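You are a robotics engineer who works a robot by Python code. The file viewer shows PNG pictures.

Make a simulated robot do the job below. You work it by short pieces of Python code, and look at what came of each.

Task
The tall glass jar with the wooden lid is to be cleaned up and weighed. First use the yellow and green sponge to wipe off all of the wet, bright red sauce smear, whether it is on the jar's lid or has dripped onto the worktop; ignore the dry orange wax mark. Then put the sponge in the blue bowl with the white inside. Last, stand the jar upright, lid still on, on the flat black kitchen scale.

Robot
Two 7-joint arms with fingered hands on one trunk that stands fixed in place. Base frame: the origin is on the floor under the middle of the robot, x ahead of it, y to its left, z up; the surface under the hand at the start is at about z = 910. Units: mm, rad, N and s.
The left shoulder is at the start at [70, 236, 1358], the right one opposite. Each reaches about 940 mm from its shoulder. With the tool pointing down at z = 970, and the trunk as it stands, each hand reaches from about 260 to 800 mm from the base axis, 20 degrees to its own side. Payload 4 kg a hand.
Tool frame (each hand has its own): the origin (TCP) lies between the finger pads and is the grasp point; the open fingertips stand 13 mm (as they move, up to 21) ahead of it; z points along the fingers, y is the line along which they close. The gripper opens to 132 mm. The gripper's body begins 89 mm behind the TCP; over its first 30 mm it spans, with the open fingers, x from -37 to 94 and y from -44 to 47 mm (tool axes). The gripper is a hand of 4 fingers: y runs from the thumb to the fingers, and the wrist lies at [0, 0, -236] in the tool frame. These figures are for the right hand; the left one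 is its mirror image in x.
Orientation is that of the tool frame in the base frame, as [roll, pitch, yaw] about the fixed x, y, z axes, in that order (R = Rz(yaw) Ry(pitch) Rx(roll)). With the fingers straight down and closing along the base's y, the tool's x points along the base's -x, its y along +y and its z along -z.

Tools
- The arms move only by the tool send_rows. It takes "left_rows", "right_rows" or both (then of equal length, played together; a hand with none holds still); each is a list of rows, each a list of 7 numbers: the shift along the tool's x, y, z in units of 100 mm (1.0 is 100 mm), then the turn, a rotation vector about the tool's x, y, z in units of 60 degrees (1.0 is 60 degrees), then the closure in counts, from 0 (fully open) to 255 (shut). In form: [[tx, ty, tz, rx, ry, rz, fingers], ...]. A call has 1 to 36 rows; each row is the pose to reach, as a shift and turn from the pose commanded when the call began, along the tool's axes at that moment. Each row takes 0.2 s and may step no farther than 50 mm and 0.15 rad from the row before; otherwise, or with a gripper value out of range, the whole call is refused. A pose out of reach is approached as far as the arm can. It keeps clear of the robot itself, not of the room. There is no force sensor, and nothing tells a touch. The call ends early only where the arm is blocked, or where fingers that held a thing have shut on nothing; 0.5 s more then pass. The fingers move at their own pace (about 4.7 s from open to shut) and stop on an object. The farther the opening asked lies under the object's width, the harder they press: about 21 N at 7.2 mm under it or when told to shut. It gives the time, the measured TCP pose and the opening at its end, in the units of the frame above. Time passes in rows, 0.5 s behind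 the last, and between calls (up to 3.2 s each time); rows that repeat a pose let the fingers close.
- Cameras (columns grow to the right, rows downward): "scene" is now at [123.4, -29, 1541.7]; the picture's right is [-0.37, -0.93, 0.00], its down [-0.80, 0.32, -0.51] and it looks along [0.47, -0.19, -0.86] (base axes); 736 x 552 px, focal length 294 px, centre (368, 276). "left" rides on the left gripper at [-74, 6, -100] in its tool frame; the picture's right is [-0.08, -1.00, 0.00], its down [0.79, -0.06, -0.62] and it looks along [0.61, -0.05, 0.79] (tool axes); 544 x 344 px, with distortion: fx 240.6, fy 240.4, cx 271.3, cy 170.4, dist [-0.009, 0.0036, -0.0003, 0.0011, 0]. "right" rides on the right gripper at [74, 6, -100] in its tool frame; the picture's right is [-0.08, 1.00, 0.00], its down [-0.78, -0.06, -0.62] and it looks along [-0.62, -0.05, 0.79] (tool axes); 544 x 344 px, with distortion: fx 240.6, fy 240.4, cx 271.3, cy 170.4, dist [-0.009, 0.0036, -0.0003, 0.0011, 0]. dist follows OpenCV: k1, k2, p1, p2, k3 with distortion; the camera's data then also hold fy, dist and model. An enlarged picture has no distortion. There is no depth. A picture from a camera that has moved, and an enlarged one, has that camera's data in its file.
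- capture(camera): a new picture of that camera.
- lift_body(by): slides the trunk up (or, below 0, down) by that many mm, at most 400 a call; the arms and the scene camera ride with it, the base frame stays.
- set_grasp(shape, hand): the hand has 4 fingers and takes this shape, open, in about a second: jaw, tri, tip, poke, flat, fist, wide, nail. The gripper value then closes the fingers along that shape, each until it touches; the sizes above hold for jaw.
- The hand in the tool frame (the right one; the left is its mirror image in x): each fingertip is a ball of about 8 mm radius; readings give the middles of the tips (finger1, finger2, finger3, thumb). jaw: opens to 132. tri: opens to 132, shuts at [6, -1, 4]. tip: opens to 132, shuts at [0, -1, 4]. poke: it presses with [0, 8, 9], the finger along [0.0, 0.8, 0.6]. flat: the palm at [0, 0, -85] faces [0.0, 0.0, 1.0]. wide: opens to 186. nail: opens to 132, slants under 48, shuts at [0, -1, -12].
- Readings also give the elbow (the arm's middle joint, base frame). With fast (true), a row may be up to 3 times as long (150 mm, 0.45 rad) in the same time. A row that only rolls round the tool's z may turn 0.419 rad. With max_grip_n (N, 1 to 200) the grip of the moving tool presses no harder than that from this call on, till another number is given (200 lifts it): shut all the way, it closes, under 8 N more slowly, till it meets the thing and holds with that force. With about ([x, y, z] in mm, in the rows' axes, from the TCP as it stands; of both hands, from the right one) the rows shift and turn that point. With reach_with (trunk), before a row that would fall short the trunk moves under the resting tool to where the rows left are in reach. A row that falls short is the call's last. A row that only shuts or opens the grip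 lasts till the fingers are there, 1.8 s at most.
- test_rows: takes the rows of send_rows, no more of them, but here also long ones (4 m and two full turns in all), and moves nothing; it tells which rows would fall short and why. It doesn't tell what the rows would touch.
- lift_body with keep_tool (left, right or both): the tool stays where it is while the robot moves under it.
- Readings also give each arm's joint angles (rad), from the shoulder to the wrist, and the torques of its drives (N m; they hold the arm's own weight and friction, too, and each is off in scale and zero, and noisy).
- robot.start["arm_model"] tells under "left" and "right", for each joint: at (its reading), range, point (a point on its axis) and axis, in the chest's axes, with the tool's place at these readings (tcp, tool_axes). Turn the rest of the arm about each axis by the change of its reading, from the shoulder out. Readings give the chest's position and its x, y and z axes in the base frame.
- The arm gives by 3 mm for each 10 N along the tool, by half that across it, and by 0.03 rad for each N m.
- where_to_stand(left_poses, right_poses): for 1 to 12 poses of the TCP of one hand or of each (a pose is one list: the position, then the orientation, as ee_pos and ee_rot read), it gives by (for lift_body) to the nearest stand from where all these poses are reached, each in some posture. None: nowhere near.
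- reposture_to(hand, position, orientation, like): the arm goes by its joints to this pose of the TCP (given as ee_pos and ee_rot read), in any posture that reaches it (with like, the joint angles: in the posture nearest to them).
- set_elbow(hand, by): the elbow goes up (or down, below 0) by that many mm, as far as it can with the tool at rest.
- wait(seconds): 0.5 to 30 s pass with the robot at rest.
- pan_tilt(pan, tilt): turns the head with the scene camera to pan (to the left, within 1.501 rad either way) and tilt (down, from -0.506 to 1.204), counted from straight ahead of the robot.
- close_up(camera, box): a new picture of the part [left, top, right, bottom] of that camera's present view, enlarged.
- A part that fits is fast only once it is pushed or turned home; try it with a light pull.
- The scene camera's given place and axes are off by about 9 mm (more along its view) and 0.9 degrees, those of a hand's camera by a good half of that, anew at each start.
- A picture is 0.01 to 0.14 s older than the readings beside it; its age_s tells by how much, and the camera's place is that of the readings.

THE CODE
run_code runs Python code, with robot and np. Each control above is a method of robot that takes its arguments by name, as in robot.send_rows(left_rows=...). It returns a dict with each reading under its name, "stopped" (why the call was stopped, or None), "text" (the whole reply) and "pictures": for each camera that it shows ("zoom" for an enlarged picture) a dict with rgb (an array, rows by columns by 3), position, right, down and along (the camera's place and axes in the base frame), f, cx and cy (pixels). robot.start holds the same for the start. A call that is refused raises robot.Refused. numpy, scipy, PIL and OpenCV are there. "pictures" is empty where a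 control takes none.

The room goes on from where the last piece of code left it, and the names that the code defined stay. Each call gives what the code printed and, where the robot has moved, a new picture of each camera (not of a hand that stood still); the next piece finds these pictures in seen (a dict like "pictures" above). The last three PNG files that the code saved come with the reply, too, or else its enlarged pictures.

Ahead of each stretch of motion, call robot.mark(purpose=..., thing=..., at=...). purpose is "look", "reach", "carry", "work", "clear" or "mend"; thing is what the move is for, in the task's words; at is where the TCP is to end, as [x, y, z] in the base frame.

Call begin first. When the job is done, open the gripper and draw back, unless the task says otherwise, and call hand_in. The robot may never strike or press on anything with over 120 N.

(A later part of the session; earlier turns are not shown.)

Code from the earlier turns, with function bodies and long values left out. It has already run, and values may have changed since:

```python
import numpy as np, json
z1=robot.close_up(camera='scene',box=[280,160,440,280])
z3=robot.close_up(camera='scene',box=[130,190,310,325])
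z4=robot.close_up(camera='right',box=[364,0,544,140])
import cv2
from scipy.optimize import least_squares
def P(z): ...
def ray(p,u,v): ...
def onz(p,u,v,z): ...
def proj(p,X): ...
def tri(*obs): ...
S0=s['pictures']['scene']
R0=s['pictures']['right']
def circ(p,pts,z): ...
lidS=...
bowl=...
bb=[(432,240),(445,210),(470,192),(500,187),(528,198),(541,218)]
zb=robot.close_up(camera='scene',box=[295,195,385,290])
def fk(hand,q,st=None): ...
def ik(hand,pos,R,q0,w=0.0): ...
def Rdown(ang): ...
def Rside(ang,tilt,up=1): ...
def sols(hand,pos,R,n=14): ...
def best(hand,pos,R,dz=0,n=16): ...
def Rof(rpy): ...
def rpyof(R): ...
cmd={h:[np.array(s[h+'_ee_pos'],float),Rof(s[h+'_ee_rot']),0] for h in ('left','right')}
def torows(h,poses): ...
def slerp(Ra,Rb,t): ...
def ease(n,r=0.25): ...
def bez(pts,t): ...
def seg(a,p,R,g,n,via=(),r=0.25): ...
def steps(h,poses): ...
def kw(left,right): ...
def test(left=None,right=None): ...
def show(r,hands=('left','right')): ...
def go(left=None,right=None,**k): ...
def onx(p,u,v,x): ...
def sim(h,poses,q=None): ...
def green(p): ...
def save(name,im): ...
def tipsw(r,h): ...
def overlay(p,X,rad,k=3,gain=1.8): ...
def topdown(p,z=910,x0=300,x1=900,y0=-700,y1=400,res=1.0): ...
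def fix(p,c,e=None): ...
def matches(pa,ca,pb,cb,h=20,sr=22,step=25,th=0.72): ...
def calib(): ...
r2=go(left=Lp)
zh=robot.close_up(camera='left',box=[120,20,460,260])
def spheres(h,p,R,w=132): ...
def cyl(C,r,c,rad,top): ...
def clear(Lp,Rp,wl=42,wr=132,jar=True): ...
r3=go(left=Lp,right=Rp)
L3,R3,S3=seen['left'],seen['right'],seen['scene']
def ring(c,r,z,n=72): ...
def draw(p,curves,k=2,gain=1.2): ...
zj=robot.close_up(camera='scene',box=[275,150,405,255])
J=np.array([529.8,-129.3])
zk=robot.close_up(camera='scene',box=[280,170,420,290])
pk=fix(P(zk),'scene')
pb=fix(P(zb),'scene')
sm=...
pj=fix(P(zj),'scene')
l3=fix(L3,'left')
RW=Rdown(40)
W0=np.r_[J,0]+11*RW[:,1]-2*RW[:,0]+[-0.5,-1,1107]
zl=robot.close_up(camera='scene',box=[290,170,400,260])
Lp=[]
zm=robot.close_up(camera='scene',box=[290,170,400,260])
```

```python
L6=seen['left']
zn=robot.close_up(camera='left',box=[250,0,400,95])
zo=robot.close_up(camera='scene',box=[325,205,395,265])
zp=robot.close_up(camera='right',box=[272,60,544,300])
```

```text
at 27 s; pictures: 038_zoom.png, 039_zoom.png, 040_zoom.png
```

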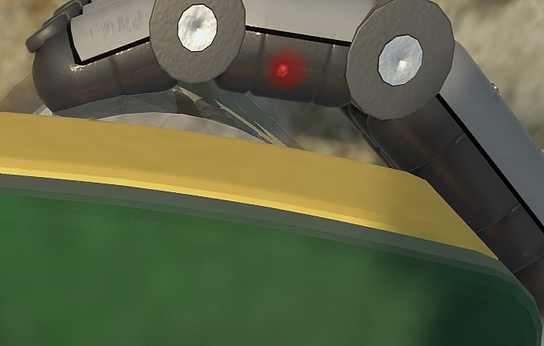

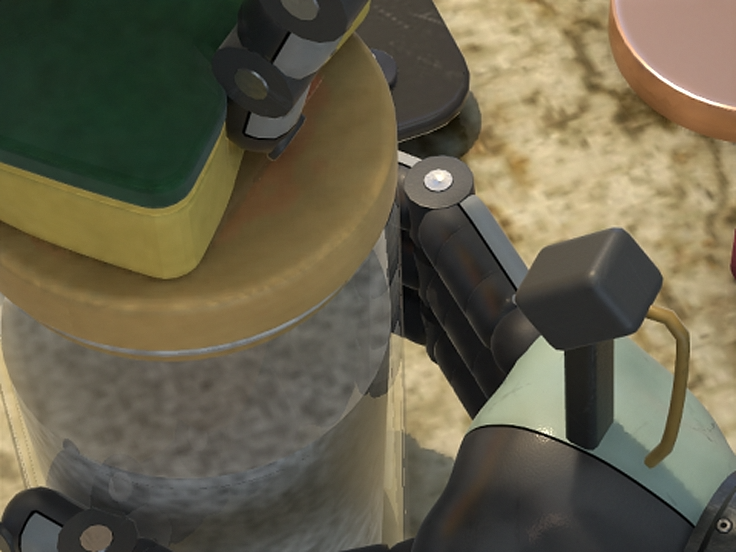

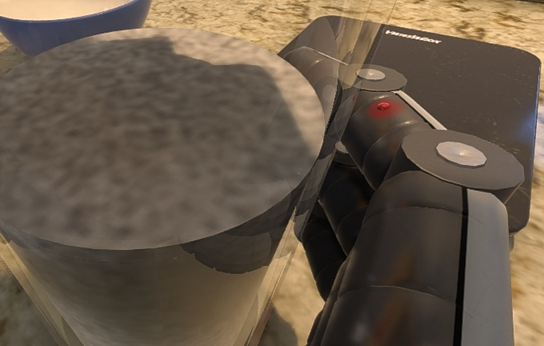

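```python
H=np.array([572,-112,1168.])
Lp=seg(cmd['left'],H,RW,150,7,via=[cmd['left'][0]+[0,0,50]],r=0.4)
t=robot.test_rows(**kw(Lp,None));print(t['text'])
if 'every row is in reach' in t['text']:
    robot.mark(purpose='look',thing="red sauce smear on the jar's lid",at=[float(v) for v in H])
    r7=go(left=Lp)
    zq=robot.close_up(camera='scene',box=[295,185,385,255])
    zr=robot.close_up(camera='scene',box=[270,200,430,320])
    zs=robot.close_up(camera='left',box=[100,0,420,200])
```

```text
every row is in reach
left fingertips at the last pose, as now bent (base frame): [[608.0, -110.0, 1161.0], [593.0, -93.0, 1161.0], [578.0, -75.0, 1161.0], [542.0, -135.0, 1163.0]]
t 28.8 stopped None chest [5.4, -3.0, 1355.8]
left [570.1, -110.8, 1167.0] err [-1.9  1.2 -1. ] rot err deg [ 0.11  0.05 -0.11] w 46.7
   tips [[-23.3, 29.3, 5.7], [0.4, 29.3, 5.9], [23.4, 28.9, 5.2], [0.0, -36.9, 4.2]]
   q [2.128, -0.298, -2.166, 1.054, -1.145, 0.827, -2.644] tau [20.2, 7.65, 3.57, -4.13, 0.09, -0.18, 0.04] elbow [353.9, 108.8, 1513.7]
right [536.4, -122.1, 992.9] err [-1.03  0.8   0.77] rot err deg [0.26 0.03 0.07] w 90.3
   tips [[23.1, 53.9, 5.2], [0.3, 54.0, 5.8], [-22.5, 54.9, 4.6], [0.1, -52.9, 5.3]]
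   q [-0.223, 0.613, -0.297, 1.957, -0.232, 0.08, 2.039] tau [7.88, 4.42, 3.81, 8.89, 1.86, 1.04, -0.03] elbow [35.0, -428.6, 1066.4]
at 29 s; pictures: scene, left, 043_zoom.png, 044_zoom.png, 045_zoom.png
```

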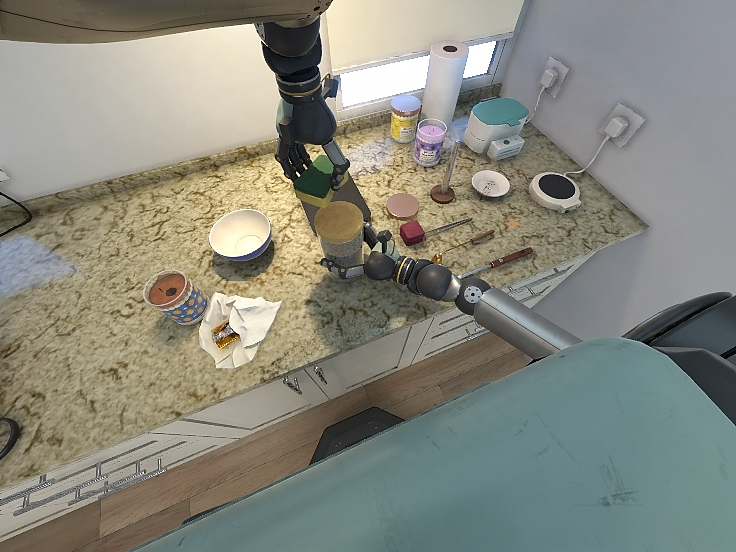

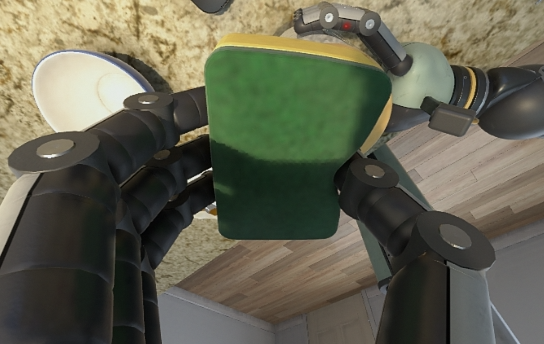

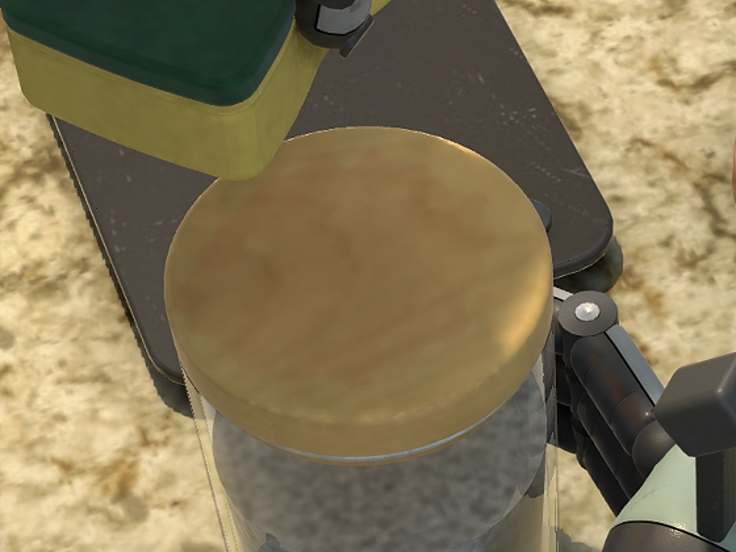

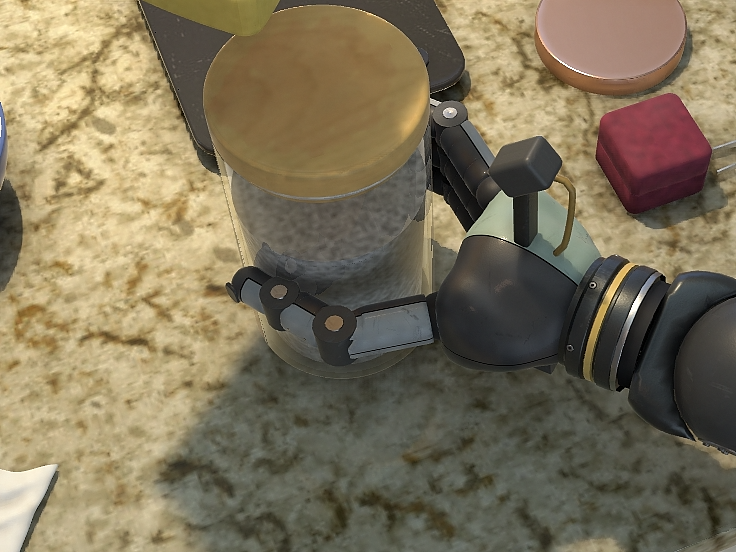

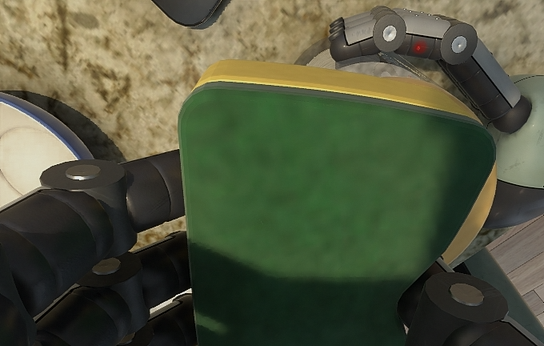

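```python
L7=seen['left']
def lidmap(z,c=J):
    p=fix(P(z),'scene');I,X=topdown(p,1089,c[0]-62,c[0]+62,c[1]-62,c[1]+62,0.3)
    F=cv2.GaussianBlur(I.astype(np.float32),(0,0),2.5);g=F[...,1]/np.maximum(F[...,0],1)
    V=cv2.applyColorMap(np.clip((0.88-g)/0.2*255,0,255).astype(np.uint8),cv2.COLORMAP_JET)[...,::-1]
    m=np.linalg.norm(X[...,:2]-c,axis=2)<46
    print('G/R pct',np.percentile(g[m],[1,10,50,90,99]).round(3).tolist())
    return np.vstack([I,V])
save('a.png',np.hstack([lidmap(zb),lidmap(zj),lidmap(zq)]))
```

```text
G/R pct [0.228, 0.387, 0.863, 0.917, 0.933]
G/R pct [0.537, 0.816, 0.852, 1.732, 1.868]
G/R pct [0.774, 0.787, 0.809, 0.851, 0.864]
at 29 s; pictures: a.png
```

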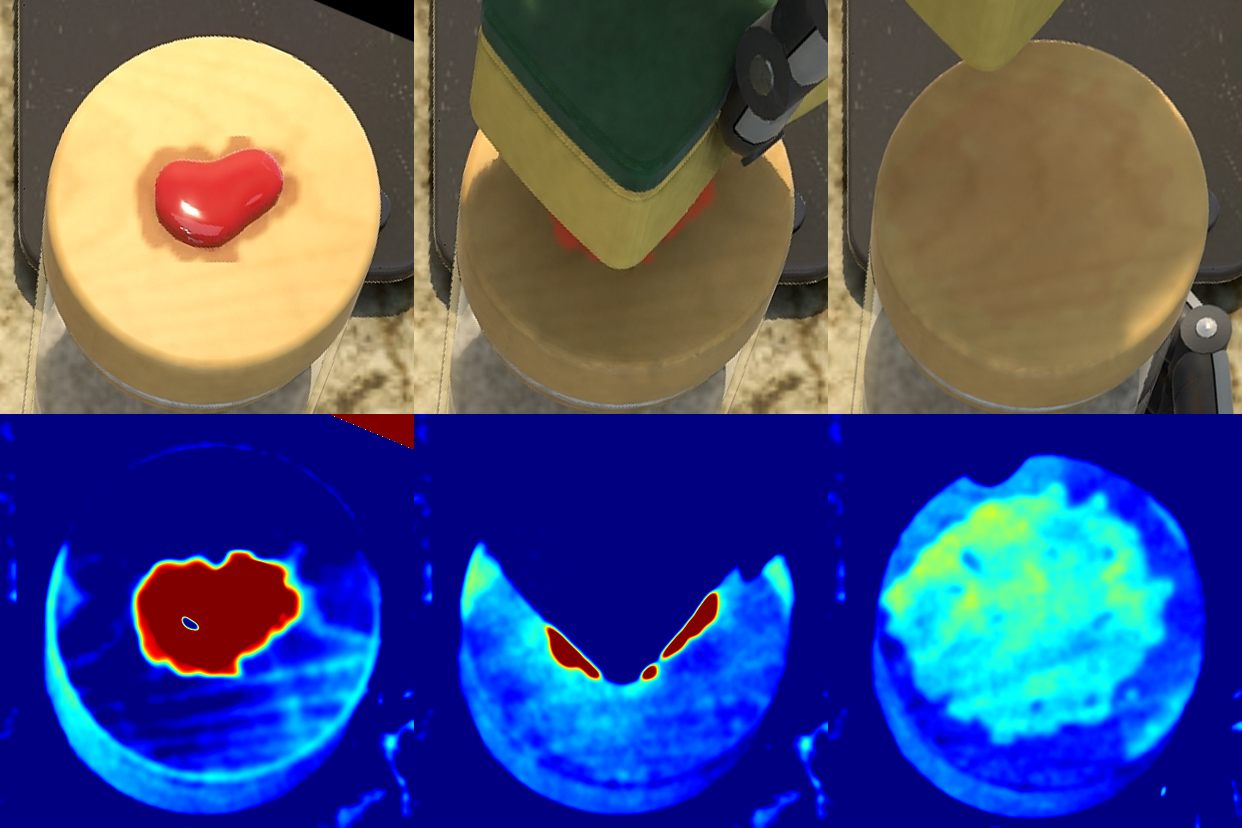

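```python
W1=W0.copy();W1[2]=1105.3
def loop(a,ax=24,ay=22): return W1+RW[:,0]*ax*np.sin(a)+RW[:,1]*ay*np.cos(a)
robot.mark(purpose='work',thing="red sauce smear on the jar's lid",at=[float(v) for v in loop(0)])
Lp=seg(cmd['left'],loop(0),RW,150,6,via=[loop(0)+[0,0,30]],r=0.45)
Lp+=[(loop(2*np.pi*i/10),RW,150) for i in range(1,31)]
r8=go(left=Lp)
zt=robot.close_up(camera='scene',box=[295,185,385,255])
save('a.png',np.hstack([lidmap(zj),lidmap(zq),lidmap(zt)]));save('b.png',P(zt)['rgb'])
```

```text
t 36.5 stopped None chest [3.9, -1.9, 1357.6]
left [554.9, -110.8, 1106.5] err [-0.97 -0.18  1.2 ] rot err deg [-0.34  0.05  0.  ] w 48.0
   tips [[-23.3, 29.3, 5.7], [0.2, 28.5, 5.8], [23.4, 28.2, 6.0], [0.2, -38.1, 3.5]]
   q [2.004, -0.241, -2.1, 1.162, -1.129, 0.63, -2.58] tau [19.17, 5.44, 2.48, -1.89, -1.29, -0.2, -0.03] elbow [378.1, 123.4, 1483.2]
right [536.1, -121.7, 993.1] err [-1.33  1.2   0.97] rot err deg [ 0.08 -0.19  0.02] w 91.0
   tips [[23.5, 53.2, 6.8], [0.3, 54.0, 5.8], [-22.5, 54.9, 4.6], [0.1, -52.9, 5.3]]
   q [-0.223, 0.613, -0.298, 1.953, -0.23, 0.084, 2.032] tau [6.99, 5.04, 3.85, 8.4, 1.78, 0.97, 0.06] elbow [32.7, -426.0, 1070.1]
G/R pct [0.537, 0.816, 0.852, 1.732, 1.868]
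G/R pct [0.774, 0.787, 0.809, 0.851, 0.864]
G/R pct [0.795, 0.807, 0.889, 1.77, 1.886]
at 36 s; pictures: scene, right, left, a.png, b.png
```

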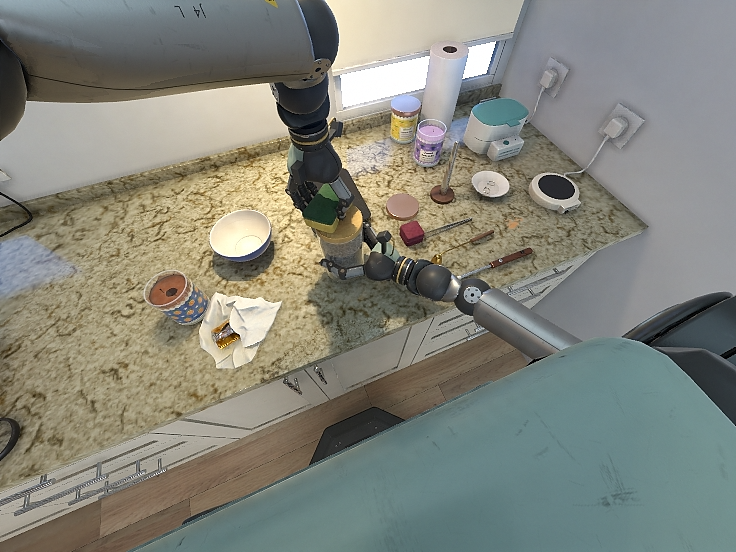

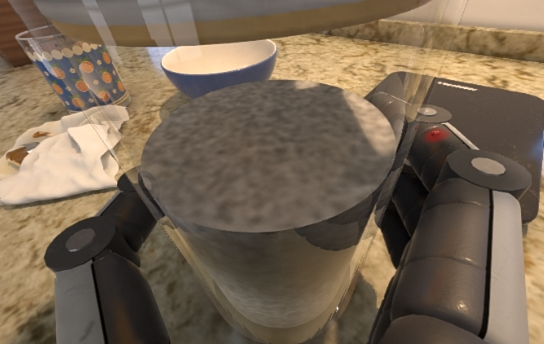

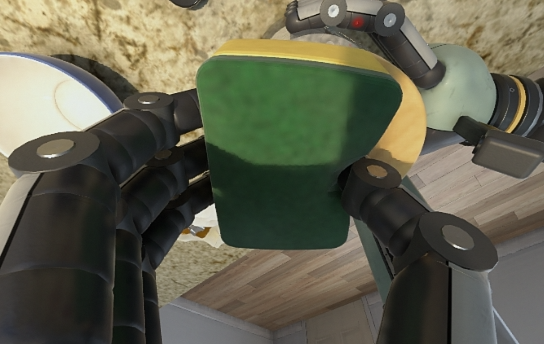

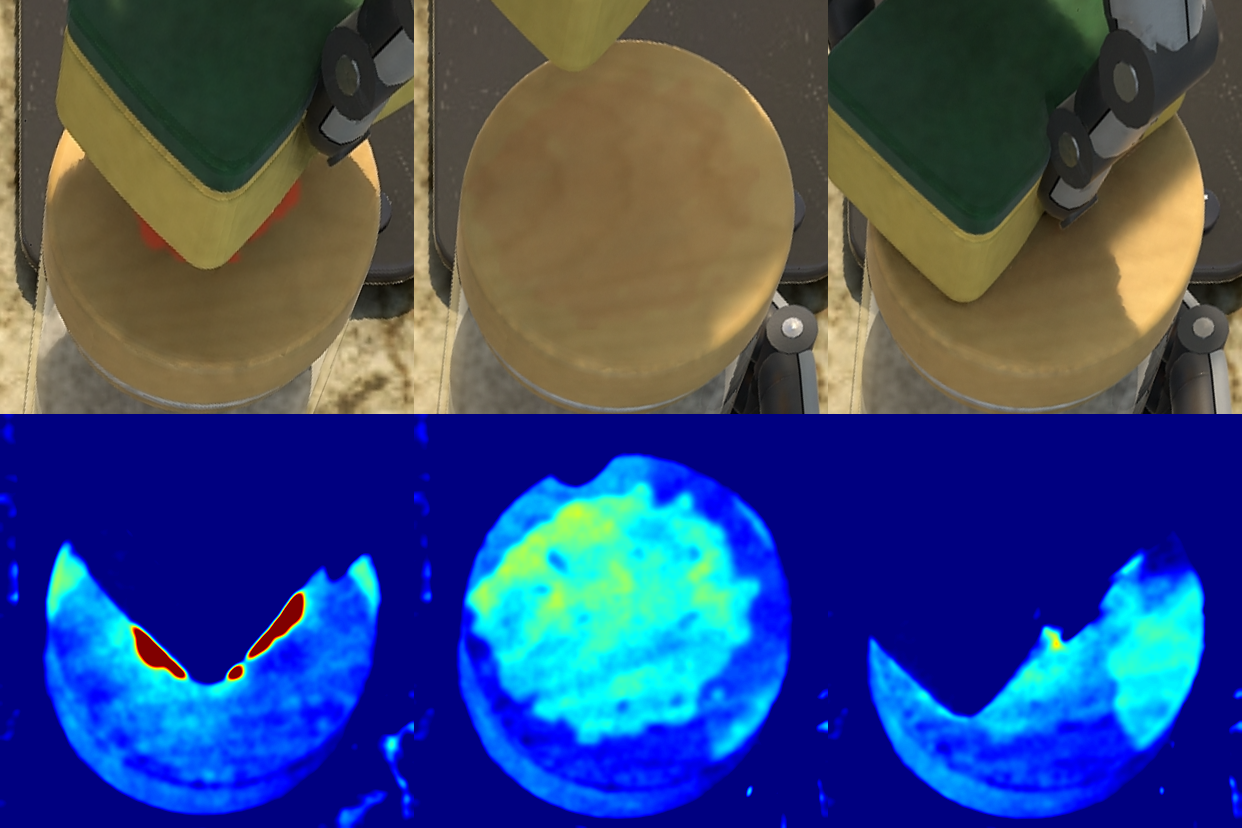

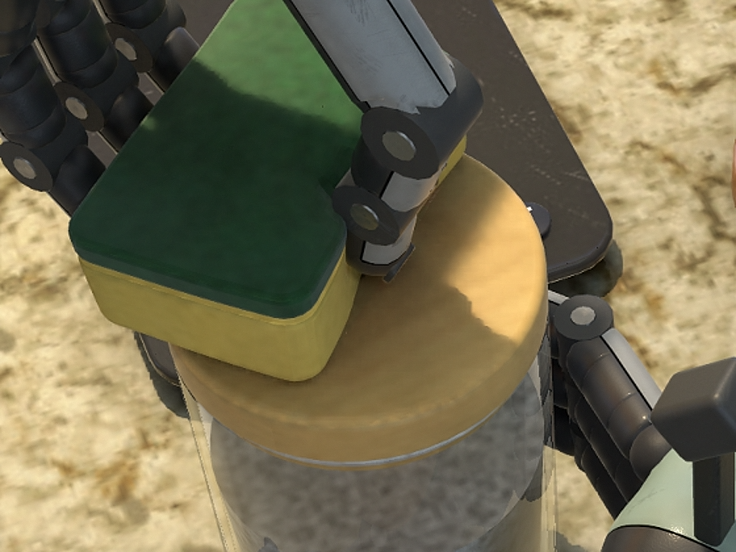

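```python
def lidF(z,c=J):
    p=fix(P(z),'scene');I,X=topdown(p,1089,c[0]-62,c[0]+62,c[1]-62,c[1]+62,0.3)
    return cv2.GaussianBlur(I.astype(np.float32),(0,0),5)
Fs=[lidF(z) for z in (zj,zk,zl,zm,zq,zt)]
for (u,v) in [(230,240),(230,260),(230,280),(230,300),(230,320),(230,340),(200,290),(260,250),(260,280),(180,310)]:
    print((u,v),[round(float(F[v,u,1]/F[v,u,0]),3) for F in Fs],[round(float(F[v,u,2]/F[v,u,0]),3) for F in Fs])
def enh(z,box=None):
    lab=cv2.cvtColor(cv2.GaussianBlur(P(z)['rgb'].astype(np.float32)/255,(0,0),1.5),cv2.COLOR_RGB2Lab)
    hue=np.degrees(np.arctan2(lab[...,2],lab[...,1]))
    return cv2.applyColorMap(np.clip((92-hue)/22*255,0,255).astype(np.uint8),cv2.COLORMAP_JET)[...,::-1]
save('a.png',np.hstack([enh(zq)[100:480,140:580],enh(zt)[100:480,140:580]]))
zu=robot.close_up(camera='left',box=[300,40,480,200]);save('b.png',P(zu)['rgb'])
```

```text
(230, 240) [0.924, 0.923, 1.546, 1.069, 0.815, 0.8] [0.49, 0.491, 1.167, 0.743, 0.518, 0.479]
(230, 260) [0.74, 0.765, 0.973, 0.923, 0.8, 0.803] [0.409, 0.421, 0.586, 0.501, 0.502, 0.488]
(230, 280) [0.821, 0.82, 0.921, 0.903, 0.807, 0.822] [0.481, 0.482, 0.496, 0.491, 0.509, 0.51]
(230, 300) [0.833, 0.832, 0.898, 0.764, 0.81, 0.832] [0.489, 0.489, 0.486, 0.456, 0.512, 0.517]
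(230, 320) [0.836, 0.833, 0.841, 0.822, 0.843, 0.848] [0.501, 0.499, 0.48, 0.487, 0.529, 0.526]
(230, 340) [0.842, 0.837, 0.837, 0.839, 0.852, 0.848] [0.51, 0.503, 0.487, 0.498, 0.535, 0.523]
(200, 290) [0.824, 0.823, 0.952, 0.917, 0.813, 0.824] [0.482, 0.482, 0.522, 0.483, 0.512, 0.5]
(260, 250) [0.839, 0.838, 0.876, 0.843, 0.809, 0.823] [0.506, 0.507, 0.505, 0.493, 0.51, 0.517]
(260, 280) [0.842, 0.841, 0.56, 0.739, 0.816, 0.834] [0.516, 0.512, 0.323, 0.451, 0.521, 0.527]
(180, 310) [0.819, 0.816, 0.907, 0.9, 0.804, 0.815] [0.478, 0.472, 0.476, 0.463, 0.506, 0.488]
at 36 s; pictures: a.png, b.png
```

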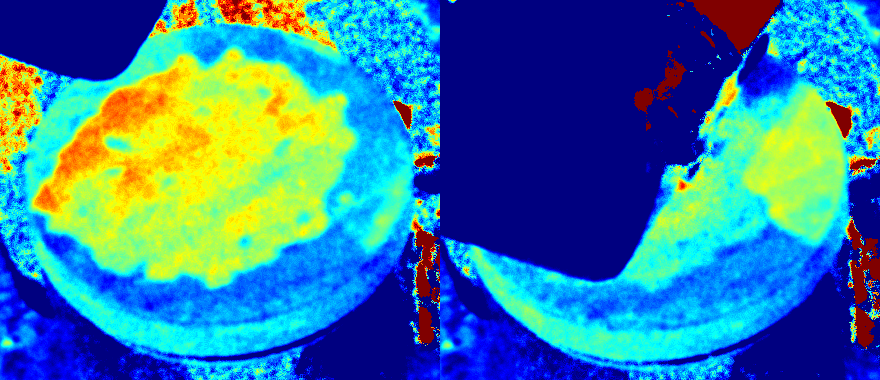

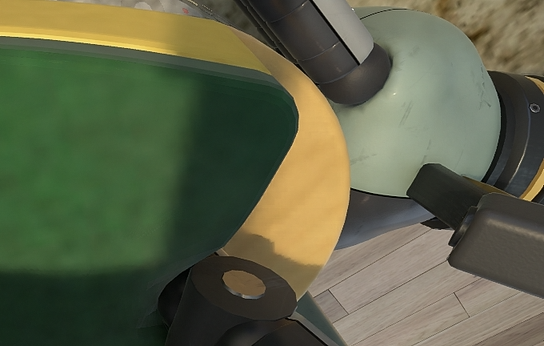

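```python
robot.mark(purpose='work',thing="red sauce smear on the jar's lid",at=[float(v) for v in H])
Lp=[(loop(2*np.pi*i/10),RW,150) for i in range(1,21)]
H=np.array([575,-98,1168.])
Lp+=seg(Lp[-1],H,RW,150,6,via=[loop(0)+[0,0,45]],r=0.4)
r9=go(left=Lp)
zv=robot.close_up(camera='scene',box=[295,185,385,255])
save('a.png',np.hstack([lidmap(zj),lidmap(zq),lidmap(zv)]));save('b.png',P(zv)['rgb'])
save('c.png',np.hstack([enh(zq)[100:480,140:580],enh(zv)[100:480,140:580]]))
```

```text
t 41.9 stopped None chest [4.1, -1.3, 1357.2]
left [574.6, -99.5, 1169.7] err [-0.4 -1.5  1.7] rot err deg [-0.07 -0.01  0.  ] w 46.9
   tips [[-23.3, 29.3, 5.7], [0.3, 28.3, 5.5], [23.3, 28.9, 5.2], [0.2, -37.0, 3.3]]
   q [2.121, -0.262, -2.149, 1.08, -1.164, 0.799, -2.663] tau [21.06, 6.38, 3.64, -4.2, -0.09, 0.0, -0.03] elbow [361.6, 119.0, 1512.2]
right [536.6, -121.6, 992.9] err [-0.83  1.3   0.77] rot err deg [ 0.35 -0.12 -0.04] w 91.0
   tips [[23.5, 53.2, 6.8], [0.3, 54.0, 5.8], [-22.5, 54.9, 4.6], [-0.1, -54.5, 3.5]]
   q [-0.223, 0.611, -0.297, 1.953, -0.232, 0.086, 2.035] tau [8.48, 4.88, 3.94, 8.54, 2.04, 1.1, -0.06] elbow [34.4, -430.0, 1071.2]
G/R pct [0.537, 0.816, 0.852, 1.732, 1.868]
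G/R pct [0.774, 0.787, 0.809, 0.851, 0.864]
G/R pct [0.804, 0.82, 0.838, 0.851, 0.858]
at 42 s; pictures: scene, right, left, a.png, b.png, c.png
```

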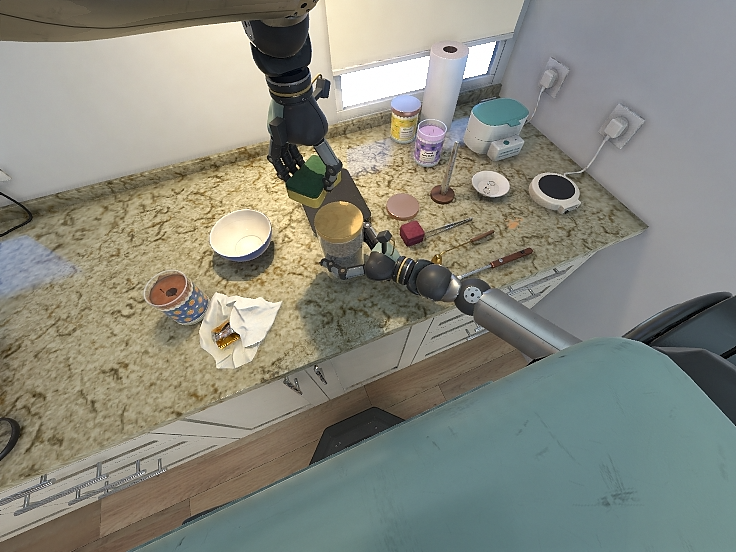

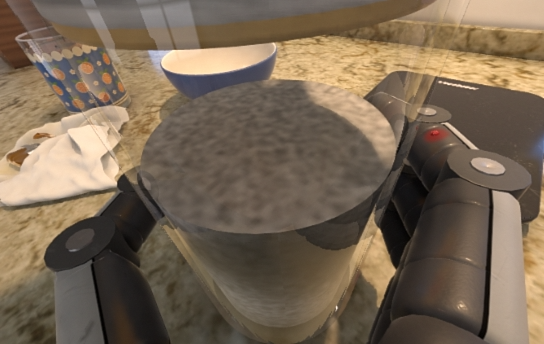

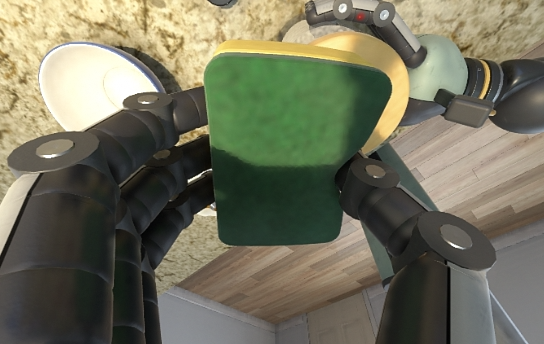

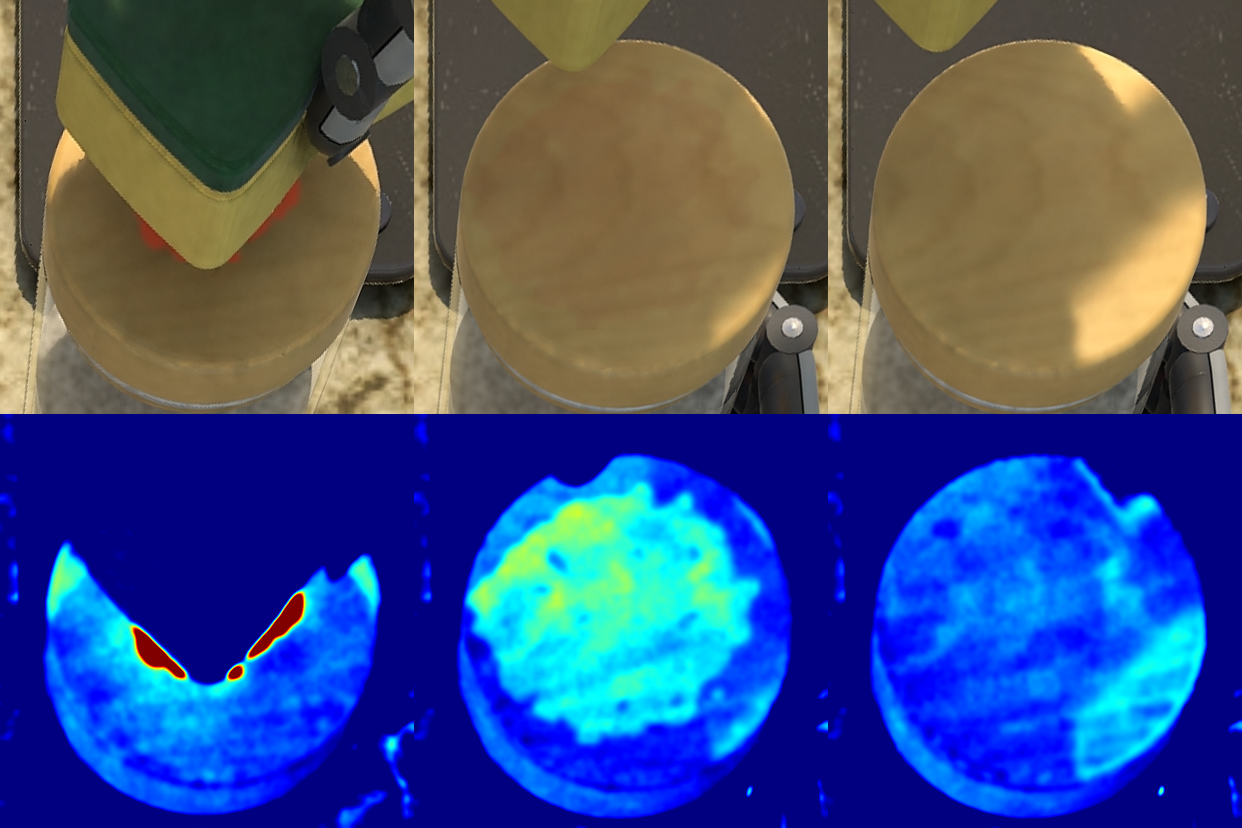

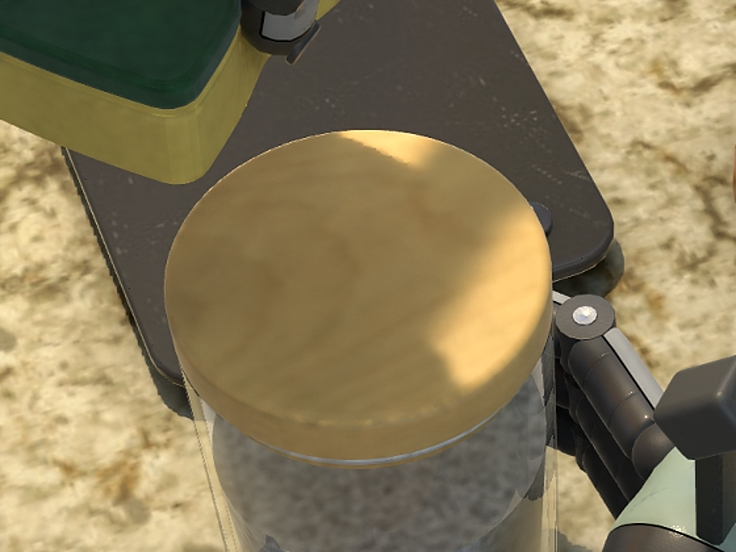

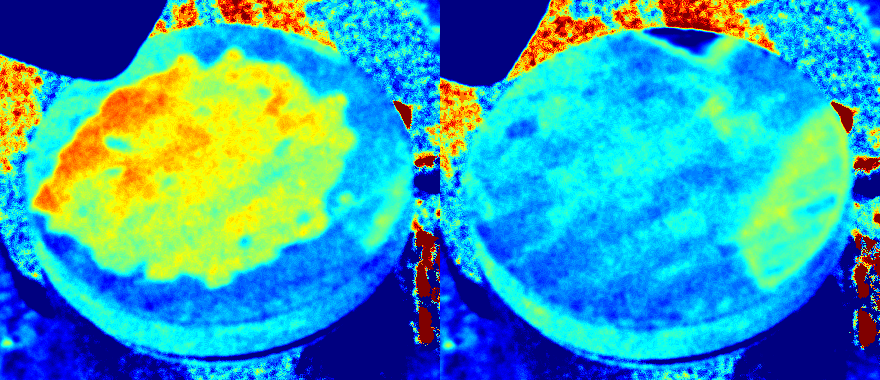

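```python
L9,R9,S9=seen['left'],seen['right'],seen['scene']
zw=robot.close_up(camera='scene',box=[265,195,435,325])
zx=robot.close_up(camera='right',box=[230,170,504,344])
zy=robot.close_up(camera='left',box=[200,0,420,130])
```

```text
at 42 s; pictures: 054_zoom.png, 055_zoom.png, 056_zoom.png
```

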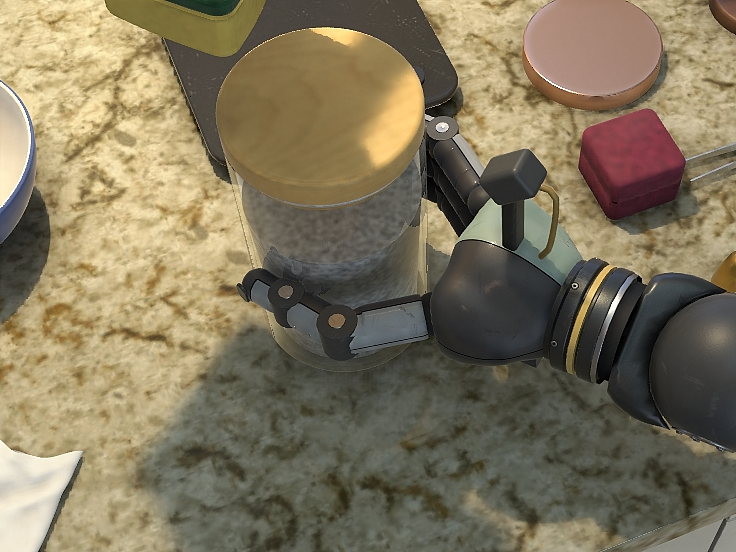

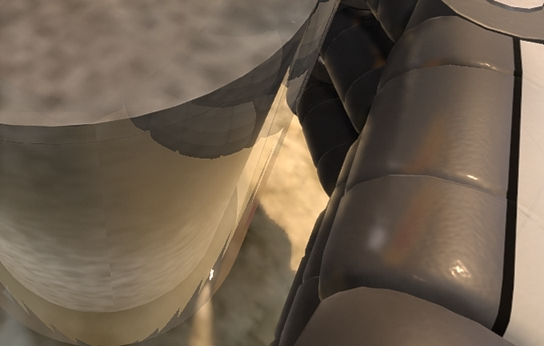

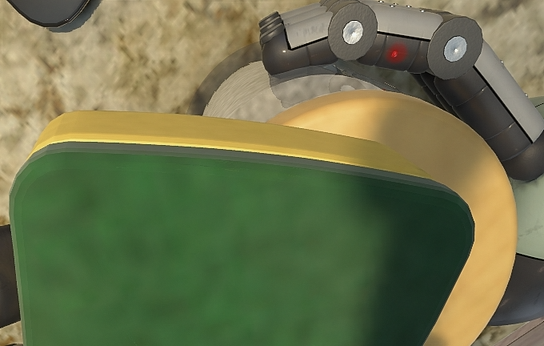

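```python
z_b=robot.close_up(camera='left',box=[20,30,200,144])
obs=[(fix(P(z3),'scene'),bowl),(fix(R3,'right'),[(u/2,v/2) for u,v in [(366,92),(385,72),(430,58),(490,52),(530,58),(548,72)]]),(fix(R9,'right'),[(160,62),(175,72),(210,77),(245,71),(270,57),(277,45)]),(fix(L9,'left'),[(39,72),(48,52),(80,41),(115,47),(145,68),(162,90),(43,100),(62,128)])]
def f(x):
    o=[]
    for p,pts in obs:
        C=proj(p,ring(x[:2],x[2],x[3],1500));o+=[np.linalg.norm(C-uv,axis=1).min()/p['f']*400 for uv in np.array(pts,float)]
    return o
rb=least_squares(f,[677,84,76,973],diff_step=1e-3,loss='soft_l1');print(rb.x,np.round(rb.fun,1))
print('bottom',circ(fix(P(z3),'scene'),bb,917))
B=rb.x[:2]
Rt=Rof(r9['left_ee_rot']);T=np.array(r9['left_ee_pos']);l9=fix(L9,'left')
def camat(p,R):
    D=R@Rt.T;q=dict(l9);q.update(position=p+D@(l9['position']-T),right=D@l9['right'],down=D@l9['down'],along=D@l9['along']);return q
for b in (70,85,100,115):
    for z in (1030,1070):
        print(b,z,proj(camat(np.r_[B,z],Rdown(b)),[[560,-185,911],[585,-129,911],[620,-110,911],[560,-80,911]]).round().tolist())
for b in (85,100): print(best('left',np.r_[B,965],Rdown(b)))
```

```text
[677.05  84.3   76.85 977.79] [0.7 0.1 0.4 0.9 1.  0.6 0.5 0.8 1.1 1.7 2.2 2.5 2.8 2.1 0.3 0.1 0.5 1.5 4.3 2.5 1.1 3.9 1.6 1.7 4.1 4.  0.3 0.2 0.5 3.7 2.8 1.7 1.6 2.4]
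bottom (array([682.91,  84.98,  34.6 ]), np.float64(0.7782044358496805))
70 1030 [[567.0, 123.0], [510.0, 114.0], [498.0, 83.0], [449.0, 147.0]]
70 1070 [[531.0, 106.0], [481.0, 98.0], [469.0, 70.0], [429.0, 128.0]]
85 1030 [[500.0, 180.0], [462.0, 163.0], [460.0, 135.0], [410.0, 181.0]]
85 1070 [[477.0, 160.0], [442.0, 144.0], [439.0, 118.0], [396.0, 161.0]]
100 1030 [[442.0, 218.0], [417.0, 197.0], [421.0, 173.0], [371.0, 204.0]]
100 1070 [[427.0, 197.0], [403.0, 177.0], [406.0, 153.0], [361.0, 183.0]]
115 1030 [[389.0, 242.0], [373.0, 220.0], [382.0, 199.0], [332.0, 219.0]]
115 1070 [[379.0, 221.0], [364.0, 199.0], [371.0, 178.0], [327.0, 198.0]]
[(0.31, array([ 416.,  195., 1353.]), array([ 1.61, -0.04, -2.21,  0.7 , -1.16,  0.5 , -2.39])), (0.2, array([ 415.,  191., 1339.]), array([ 1.56, -0.05, -2.06,  0.6 , -1.27,  0.39, -2.52]))]
[(0.3, array([ 416.,  195., 1353.]), array([ 1.61, -0.04, -2.2 ,  0.7 , -1.16,  0.5 , -2.14])), (0.24, array([ 416.,  196., 1366.]), array([ 1.66, -0.05, -2.32,  0.77, -1.05,  0.58, -2.02]))]
at 42 s; pictures: 057_zoom.png
```

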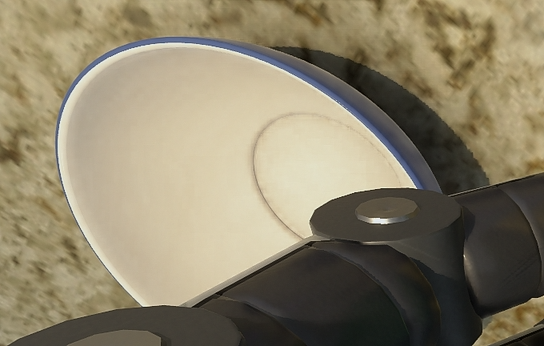

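```python
B=np.array([679.5,84.7]);RB=Rdown(80);PB=np.r_[B,0]+8*RB[:,1]
Lp=seg(cmd['left'],PB+[0,0,1060],RB,150,11,via=[[665,70,1160]],r=0.35)
t=robot.test_rows(**kw(Lp+seg(Lp[-1],PB+[0,0,955],RB,150,6),None));print(t['text'],steps('left',Lp))
if 'every row is in reach' in t['text']:
    robot.mark(purpose='carry',thing='yellow and green sponge',at=[float(v) for v in PB+[0,0,962]])
    r10=go(left=Lp)
    z_c=robot.close_up(camera='left',box=[364,70,544,230])
    z_d=robot.close_up(camera='scene',box=[295,195,385,290])
    z_e=robot.close_up(camera='scene',box=[170,150,310,275])
```

```text
every row is in reach
left fingertips at the last pose, as now bent (base frame): [[708.0, 118.0, 948.0], [685.0, 122.0, 948.0], [663.0, 126.0, 948.0], [674.0, 57.0, 950.0]] (np.float64(39.70334774919956), 0.09756105437645261)
t 44.6 stopped None chest [4.2, -1.6, 1357.2]
left [680.7, 92.3, 1060.1] err [-0.19 -0.28  0.1 ] rot err deg [-0.07  0.13 -0.06] w 46.9
   tips [[-23.3, 29.3, 5.7], [0.3, 28.3, 5.5], [23.3, 28.9, 5.2], [0.2, -37.0, 3.3]]
   q [1.838, 0.007, -2.265, 0.881, -1.175, 0.639, -2.407] tau [25.99, 2.37, 4.17, -2.95, -0.02, -0.18, 0.02] elbow [411.6, 213.3, 1426.2]
right [536.6, -121.8, 992.9] err [-0.83  1.1   0.77] rot err deg [ 0.27 -0.04 -0.27] w 91.0
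   tips [[23.5, 53.2, 6.8], [0.3, 54.0, 5.8], [-22.5, 54.9, 4.6], [-0.1, -54.5, 3.5]]
   q [-0.225, 0.613, -0.297, 1.955, -0.23, 0.086, 2.035] tau [8.66, 4.18, 3.94, 8.9, 1.92, 0.97, -0.09] elbow [36.2, -427.5, 1066.0]
at 45 s; pictures: scene, left, 060_zoom.png, 061_zoom.png, 062_zoom.png
```

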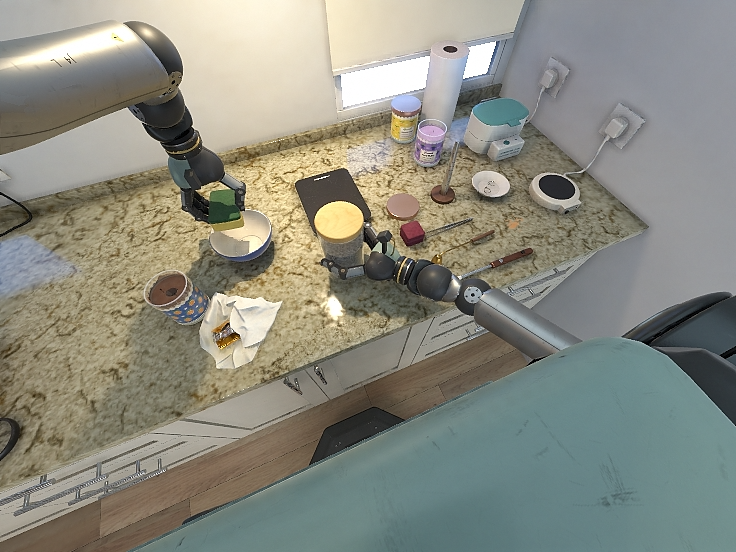

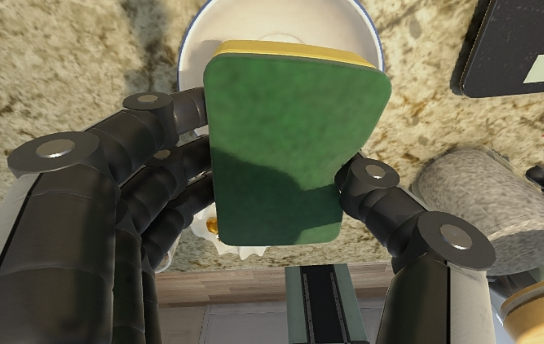

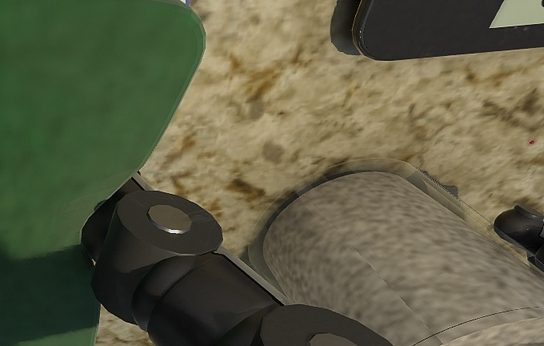

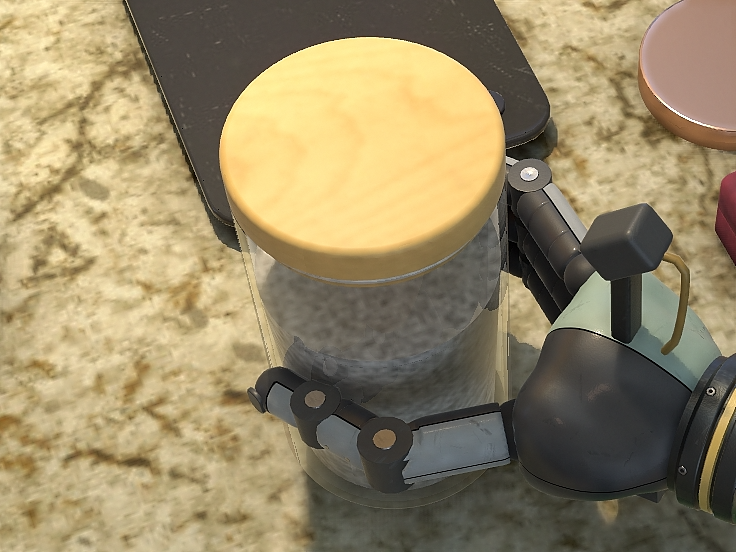

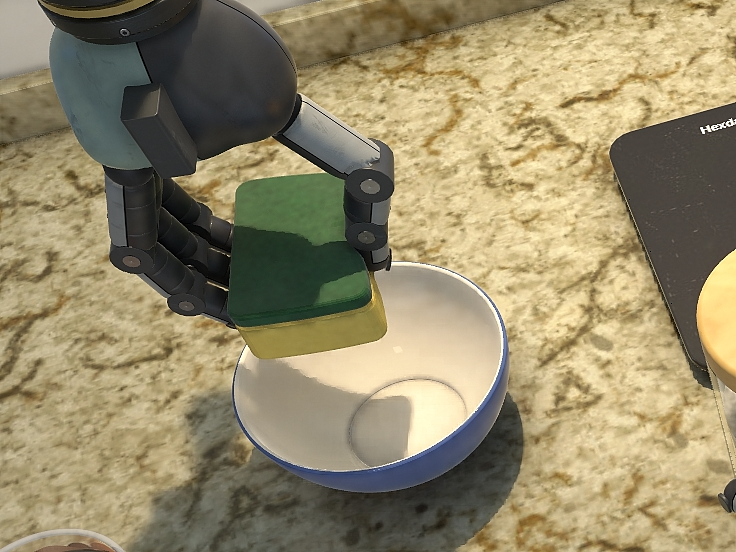

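```python
L10=seen['left']
pc=fix(P(z_c),'left');D=onz(pc,532,142,911);print(D,proj(fix(L10,'left'),D),proj(fix(S0,'scene'),D),proj(fix(R0,'right'),D),proj(fix(R3,'right'),D),proj(fix(P(z4),'right'),D),proj(fix(P(z_d),'scene'),D),proj(fix(R9,'right'),D))
z_f=robot.close_up(camera='left',box=[484,115,544,160])
z_g=robot.close_up(camera='scene',box=[350,222,390,252])
z_h=robot.close_up(camera='left',box=[444,80,544,200])
```

```text
[ 578.71 -219.57  911.  ] [[543.21 135.73]] [[369.94 241.27]] [[353.49  83.6 ]] [[378.96 176.5 ]] [[ 63.07 206.6 ]] [[542.39 269.19]] [[443.5  284.48]]
at 45 s; pictures: 064_zoom.png, 065_zoom.png, 066_zoom.png
```

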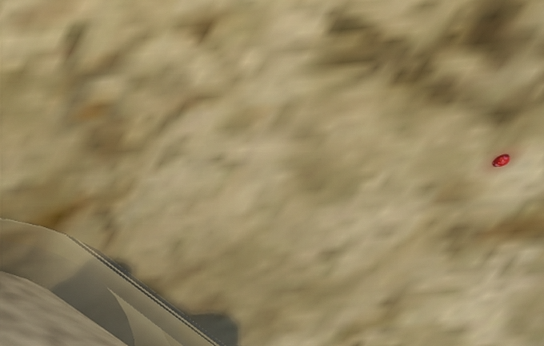

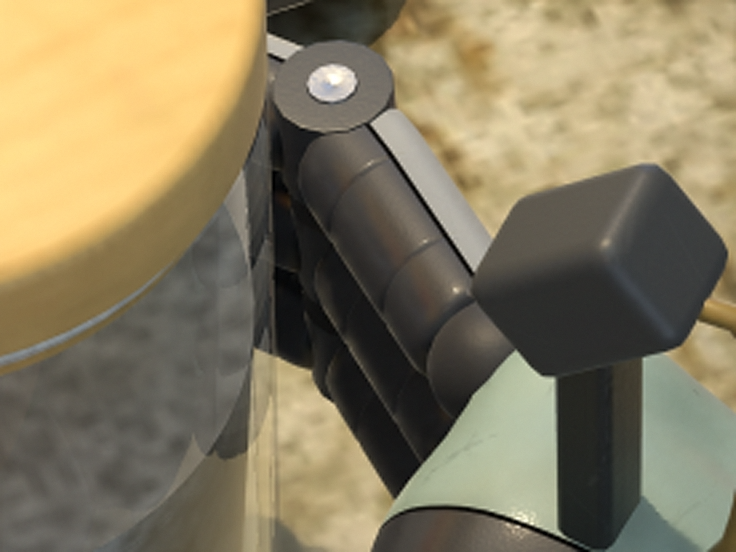

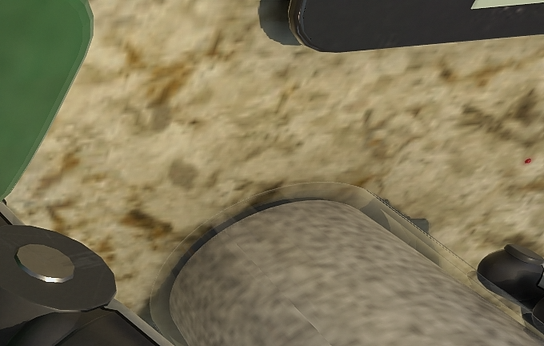

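```python
D=onz(fix(P(z_f),'left'),501,160,911.5);print(D)
# check location against texture
Ta=topdown(fix(P(z_h),'left'),911.5,520,660,-290,-120,0.33)[0];Tb=topdown(fix(P(zb),'scene'),911.5,520,660,-290,-120,0.33)[0];Tc=topdown(fix(P(z4),'right'),911.5,520,660,-290,-120,0.33)[0];Td=topdown(fix(P(z_d),'scene'),911.5,520,660,-290,-120,0.33)[0]
for I in (Ta,Tb,Tc,Td): cv2.circle(I,(int((-120-D[1])/.33),int((660-D[0])/.33)),14,(0,255,255),1)
save('a.png',np.vstack([np.hstack([Ta,Tb]),np.hstack([Tc,Td])]))
for xy in ([579,-230],[579,-215],[575,-200],[570,-185]):
    for b in (20,60):
        w=robot.where_to_stand(left_poses=[[*xy,928,*map(float,rpyof(Rdown(b)))]]);print(xy,b,w['text'])
```

```text
[ 579.03 -218.88  911.5 ]
[579, -230] 20 by: None
[579, -230] 60 by: None
[579, -215] 20 by: None
[579, -215] 60 by: None
[575, -200] 20 by: None
[575, -200] 60 by: None
[570, -185] 20 by: None
[570, -185] 60 by: None
at 45 s; pictures: scene, a.png
```

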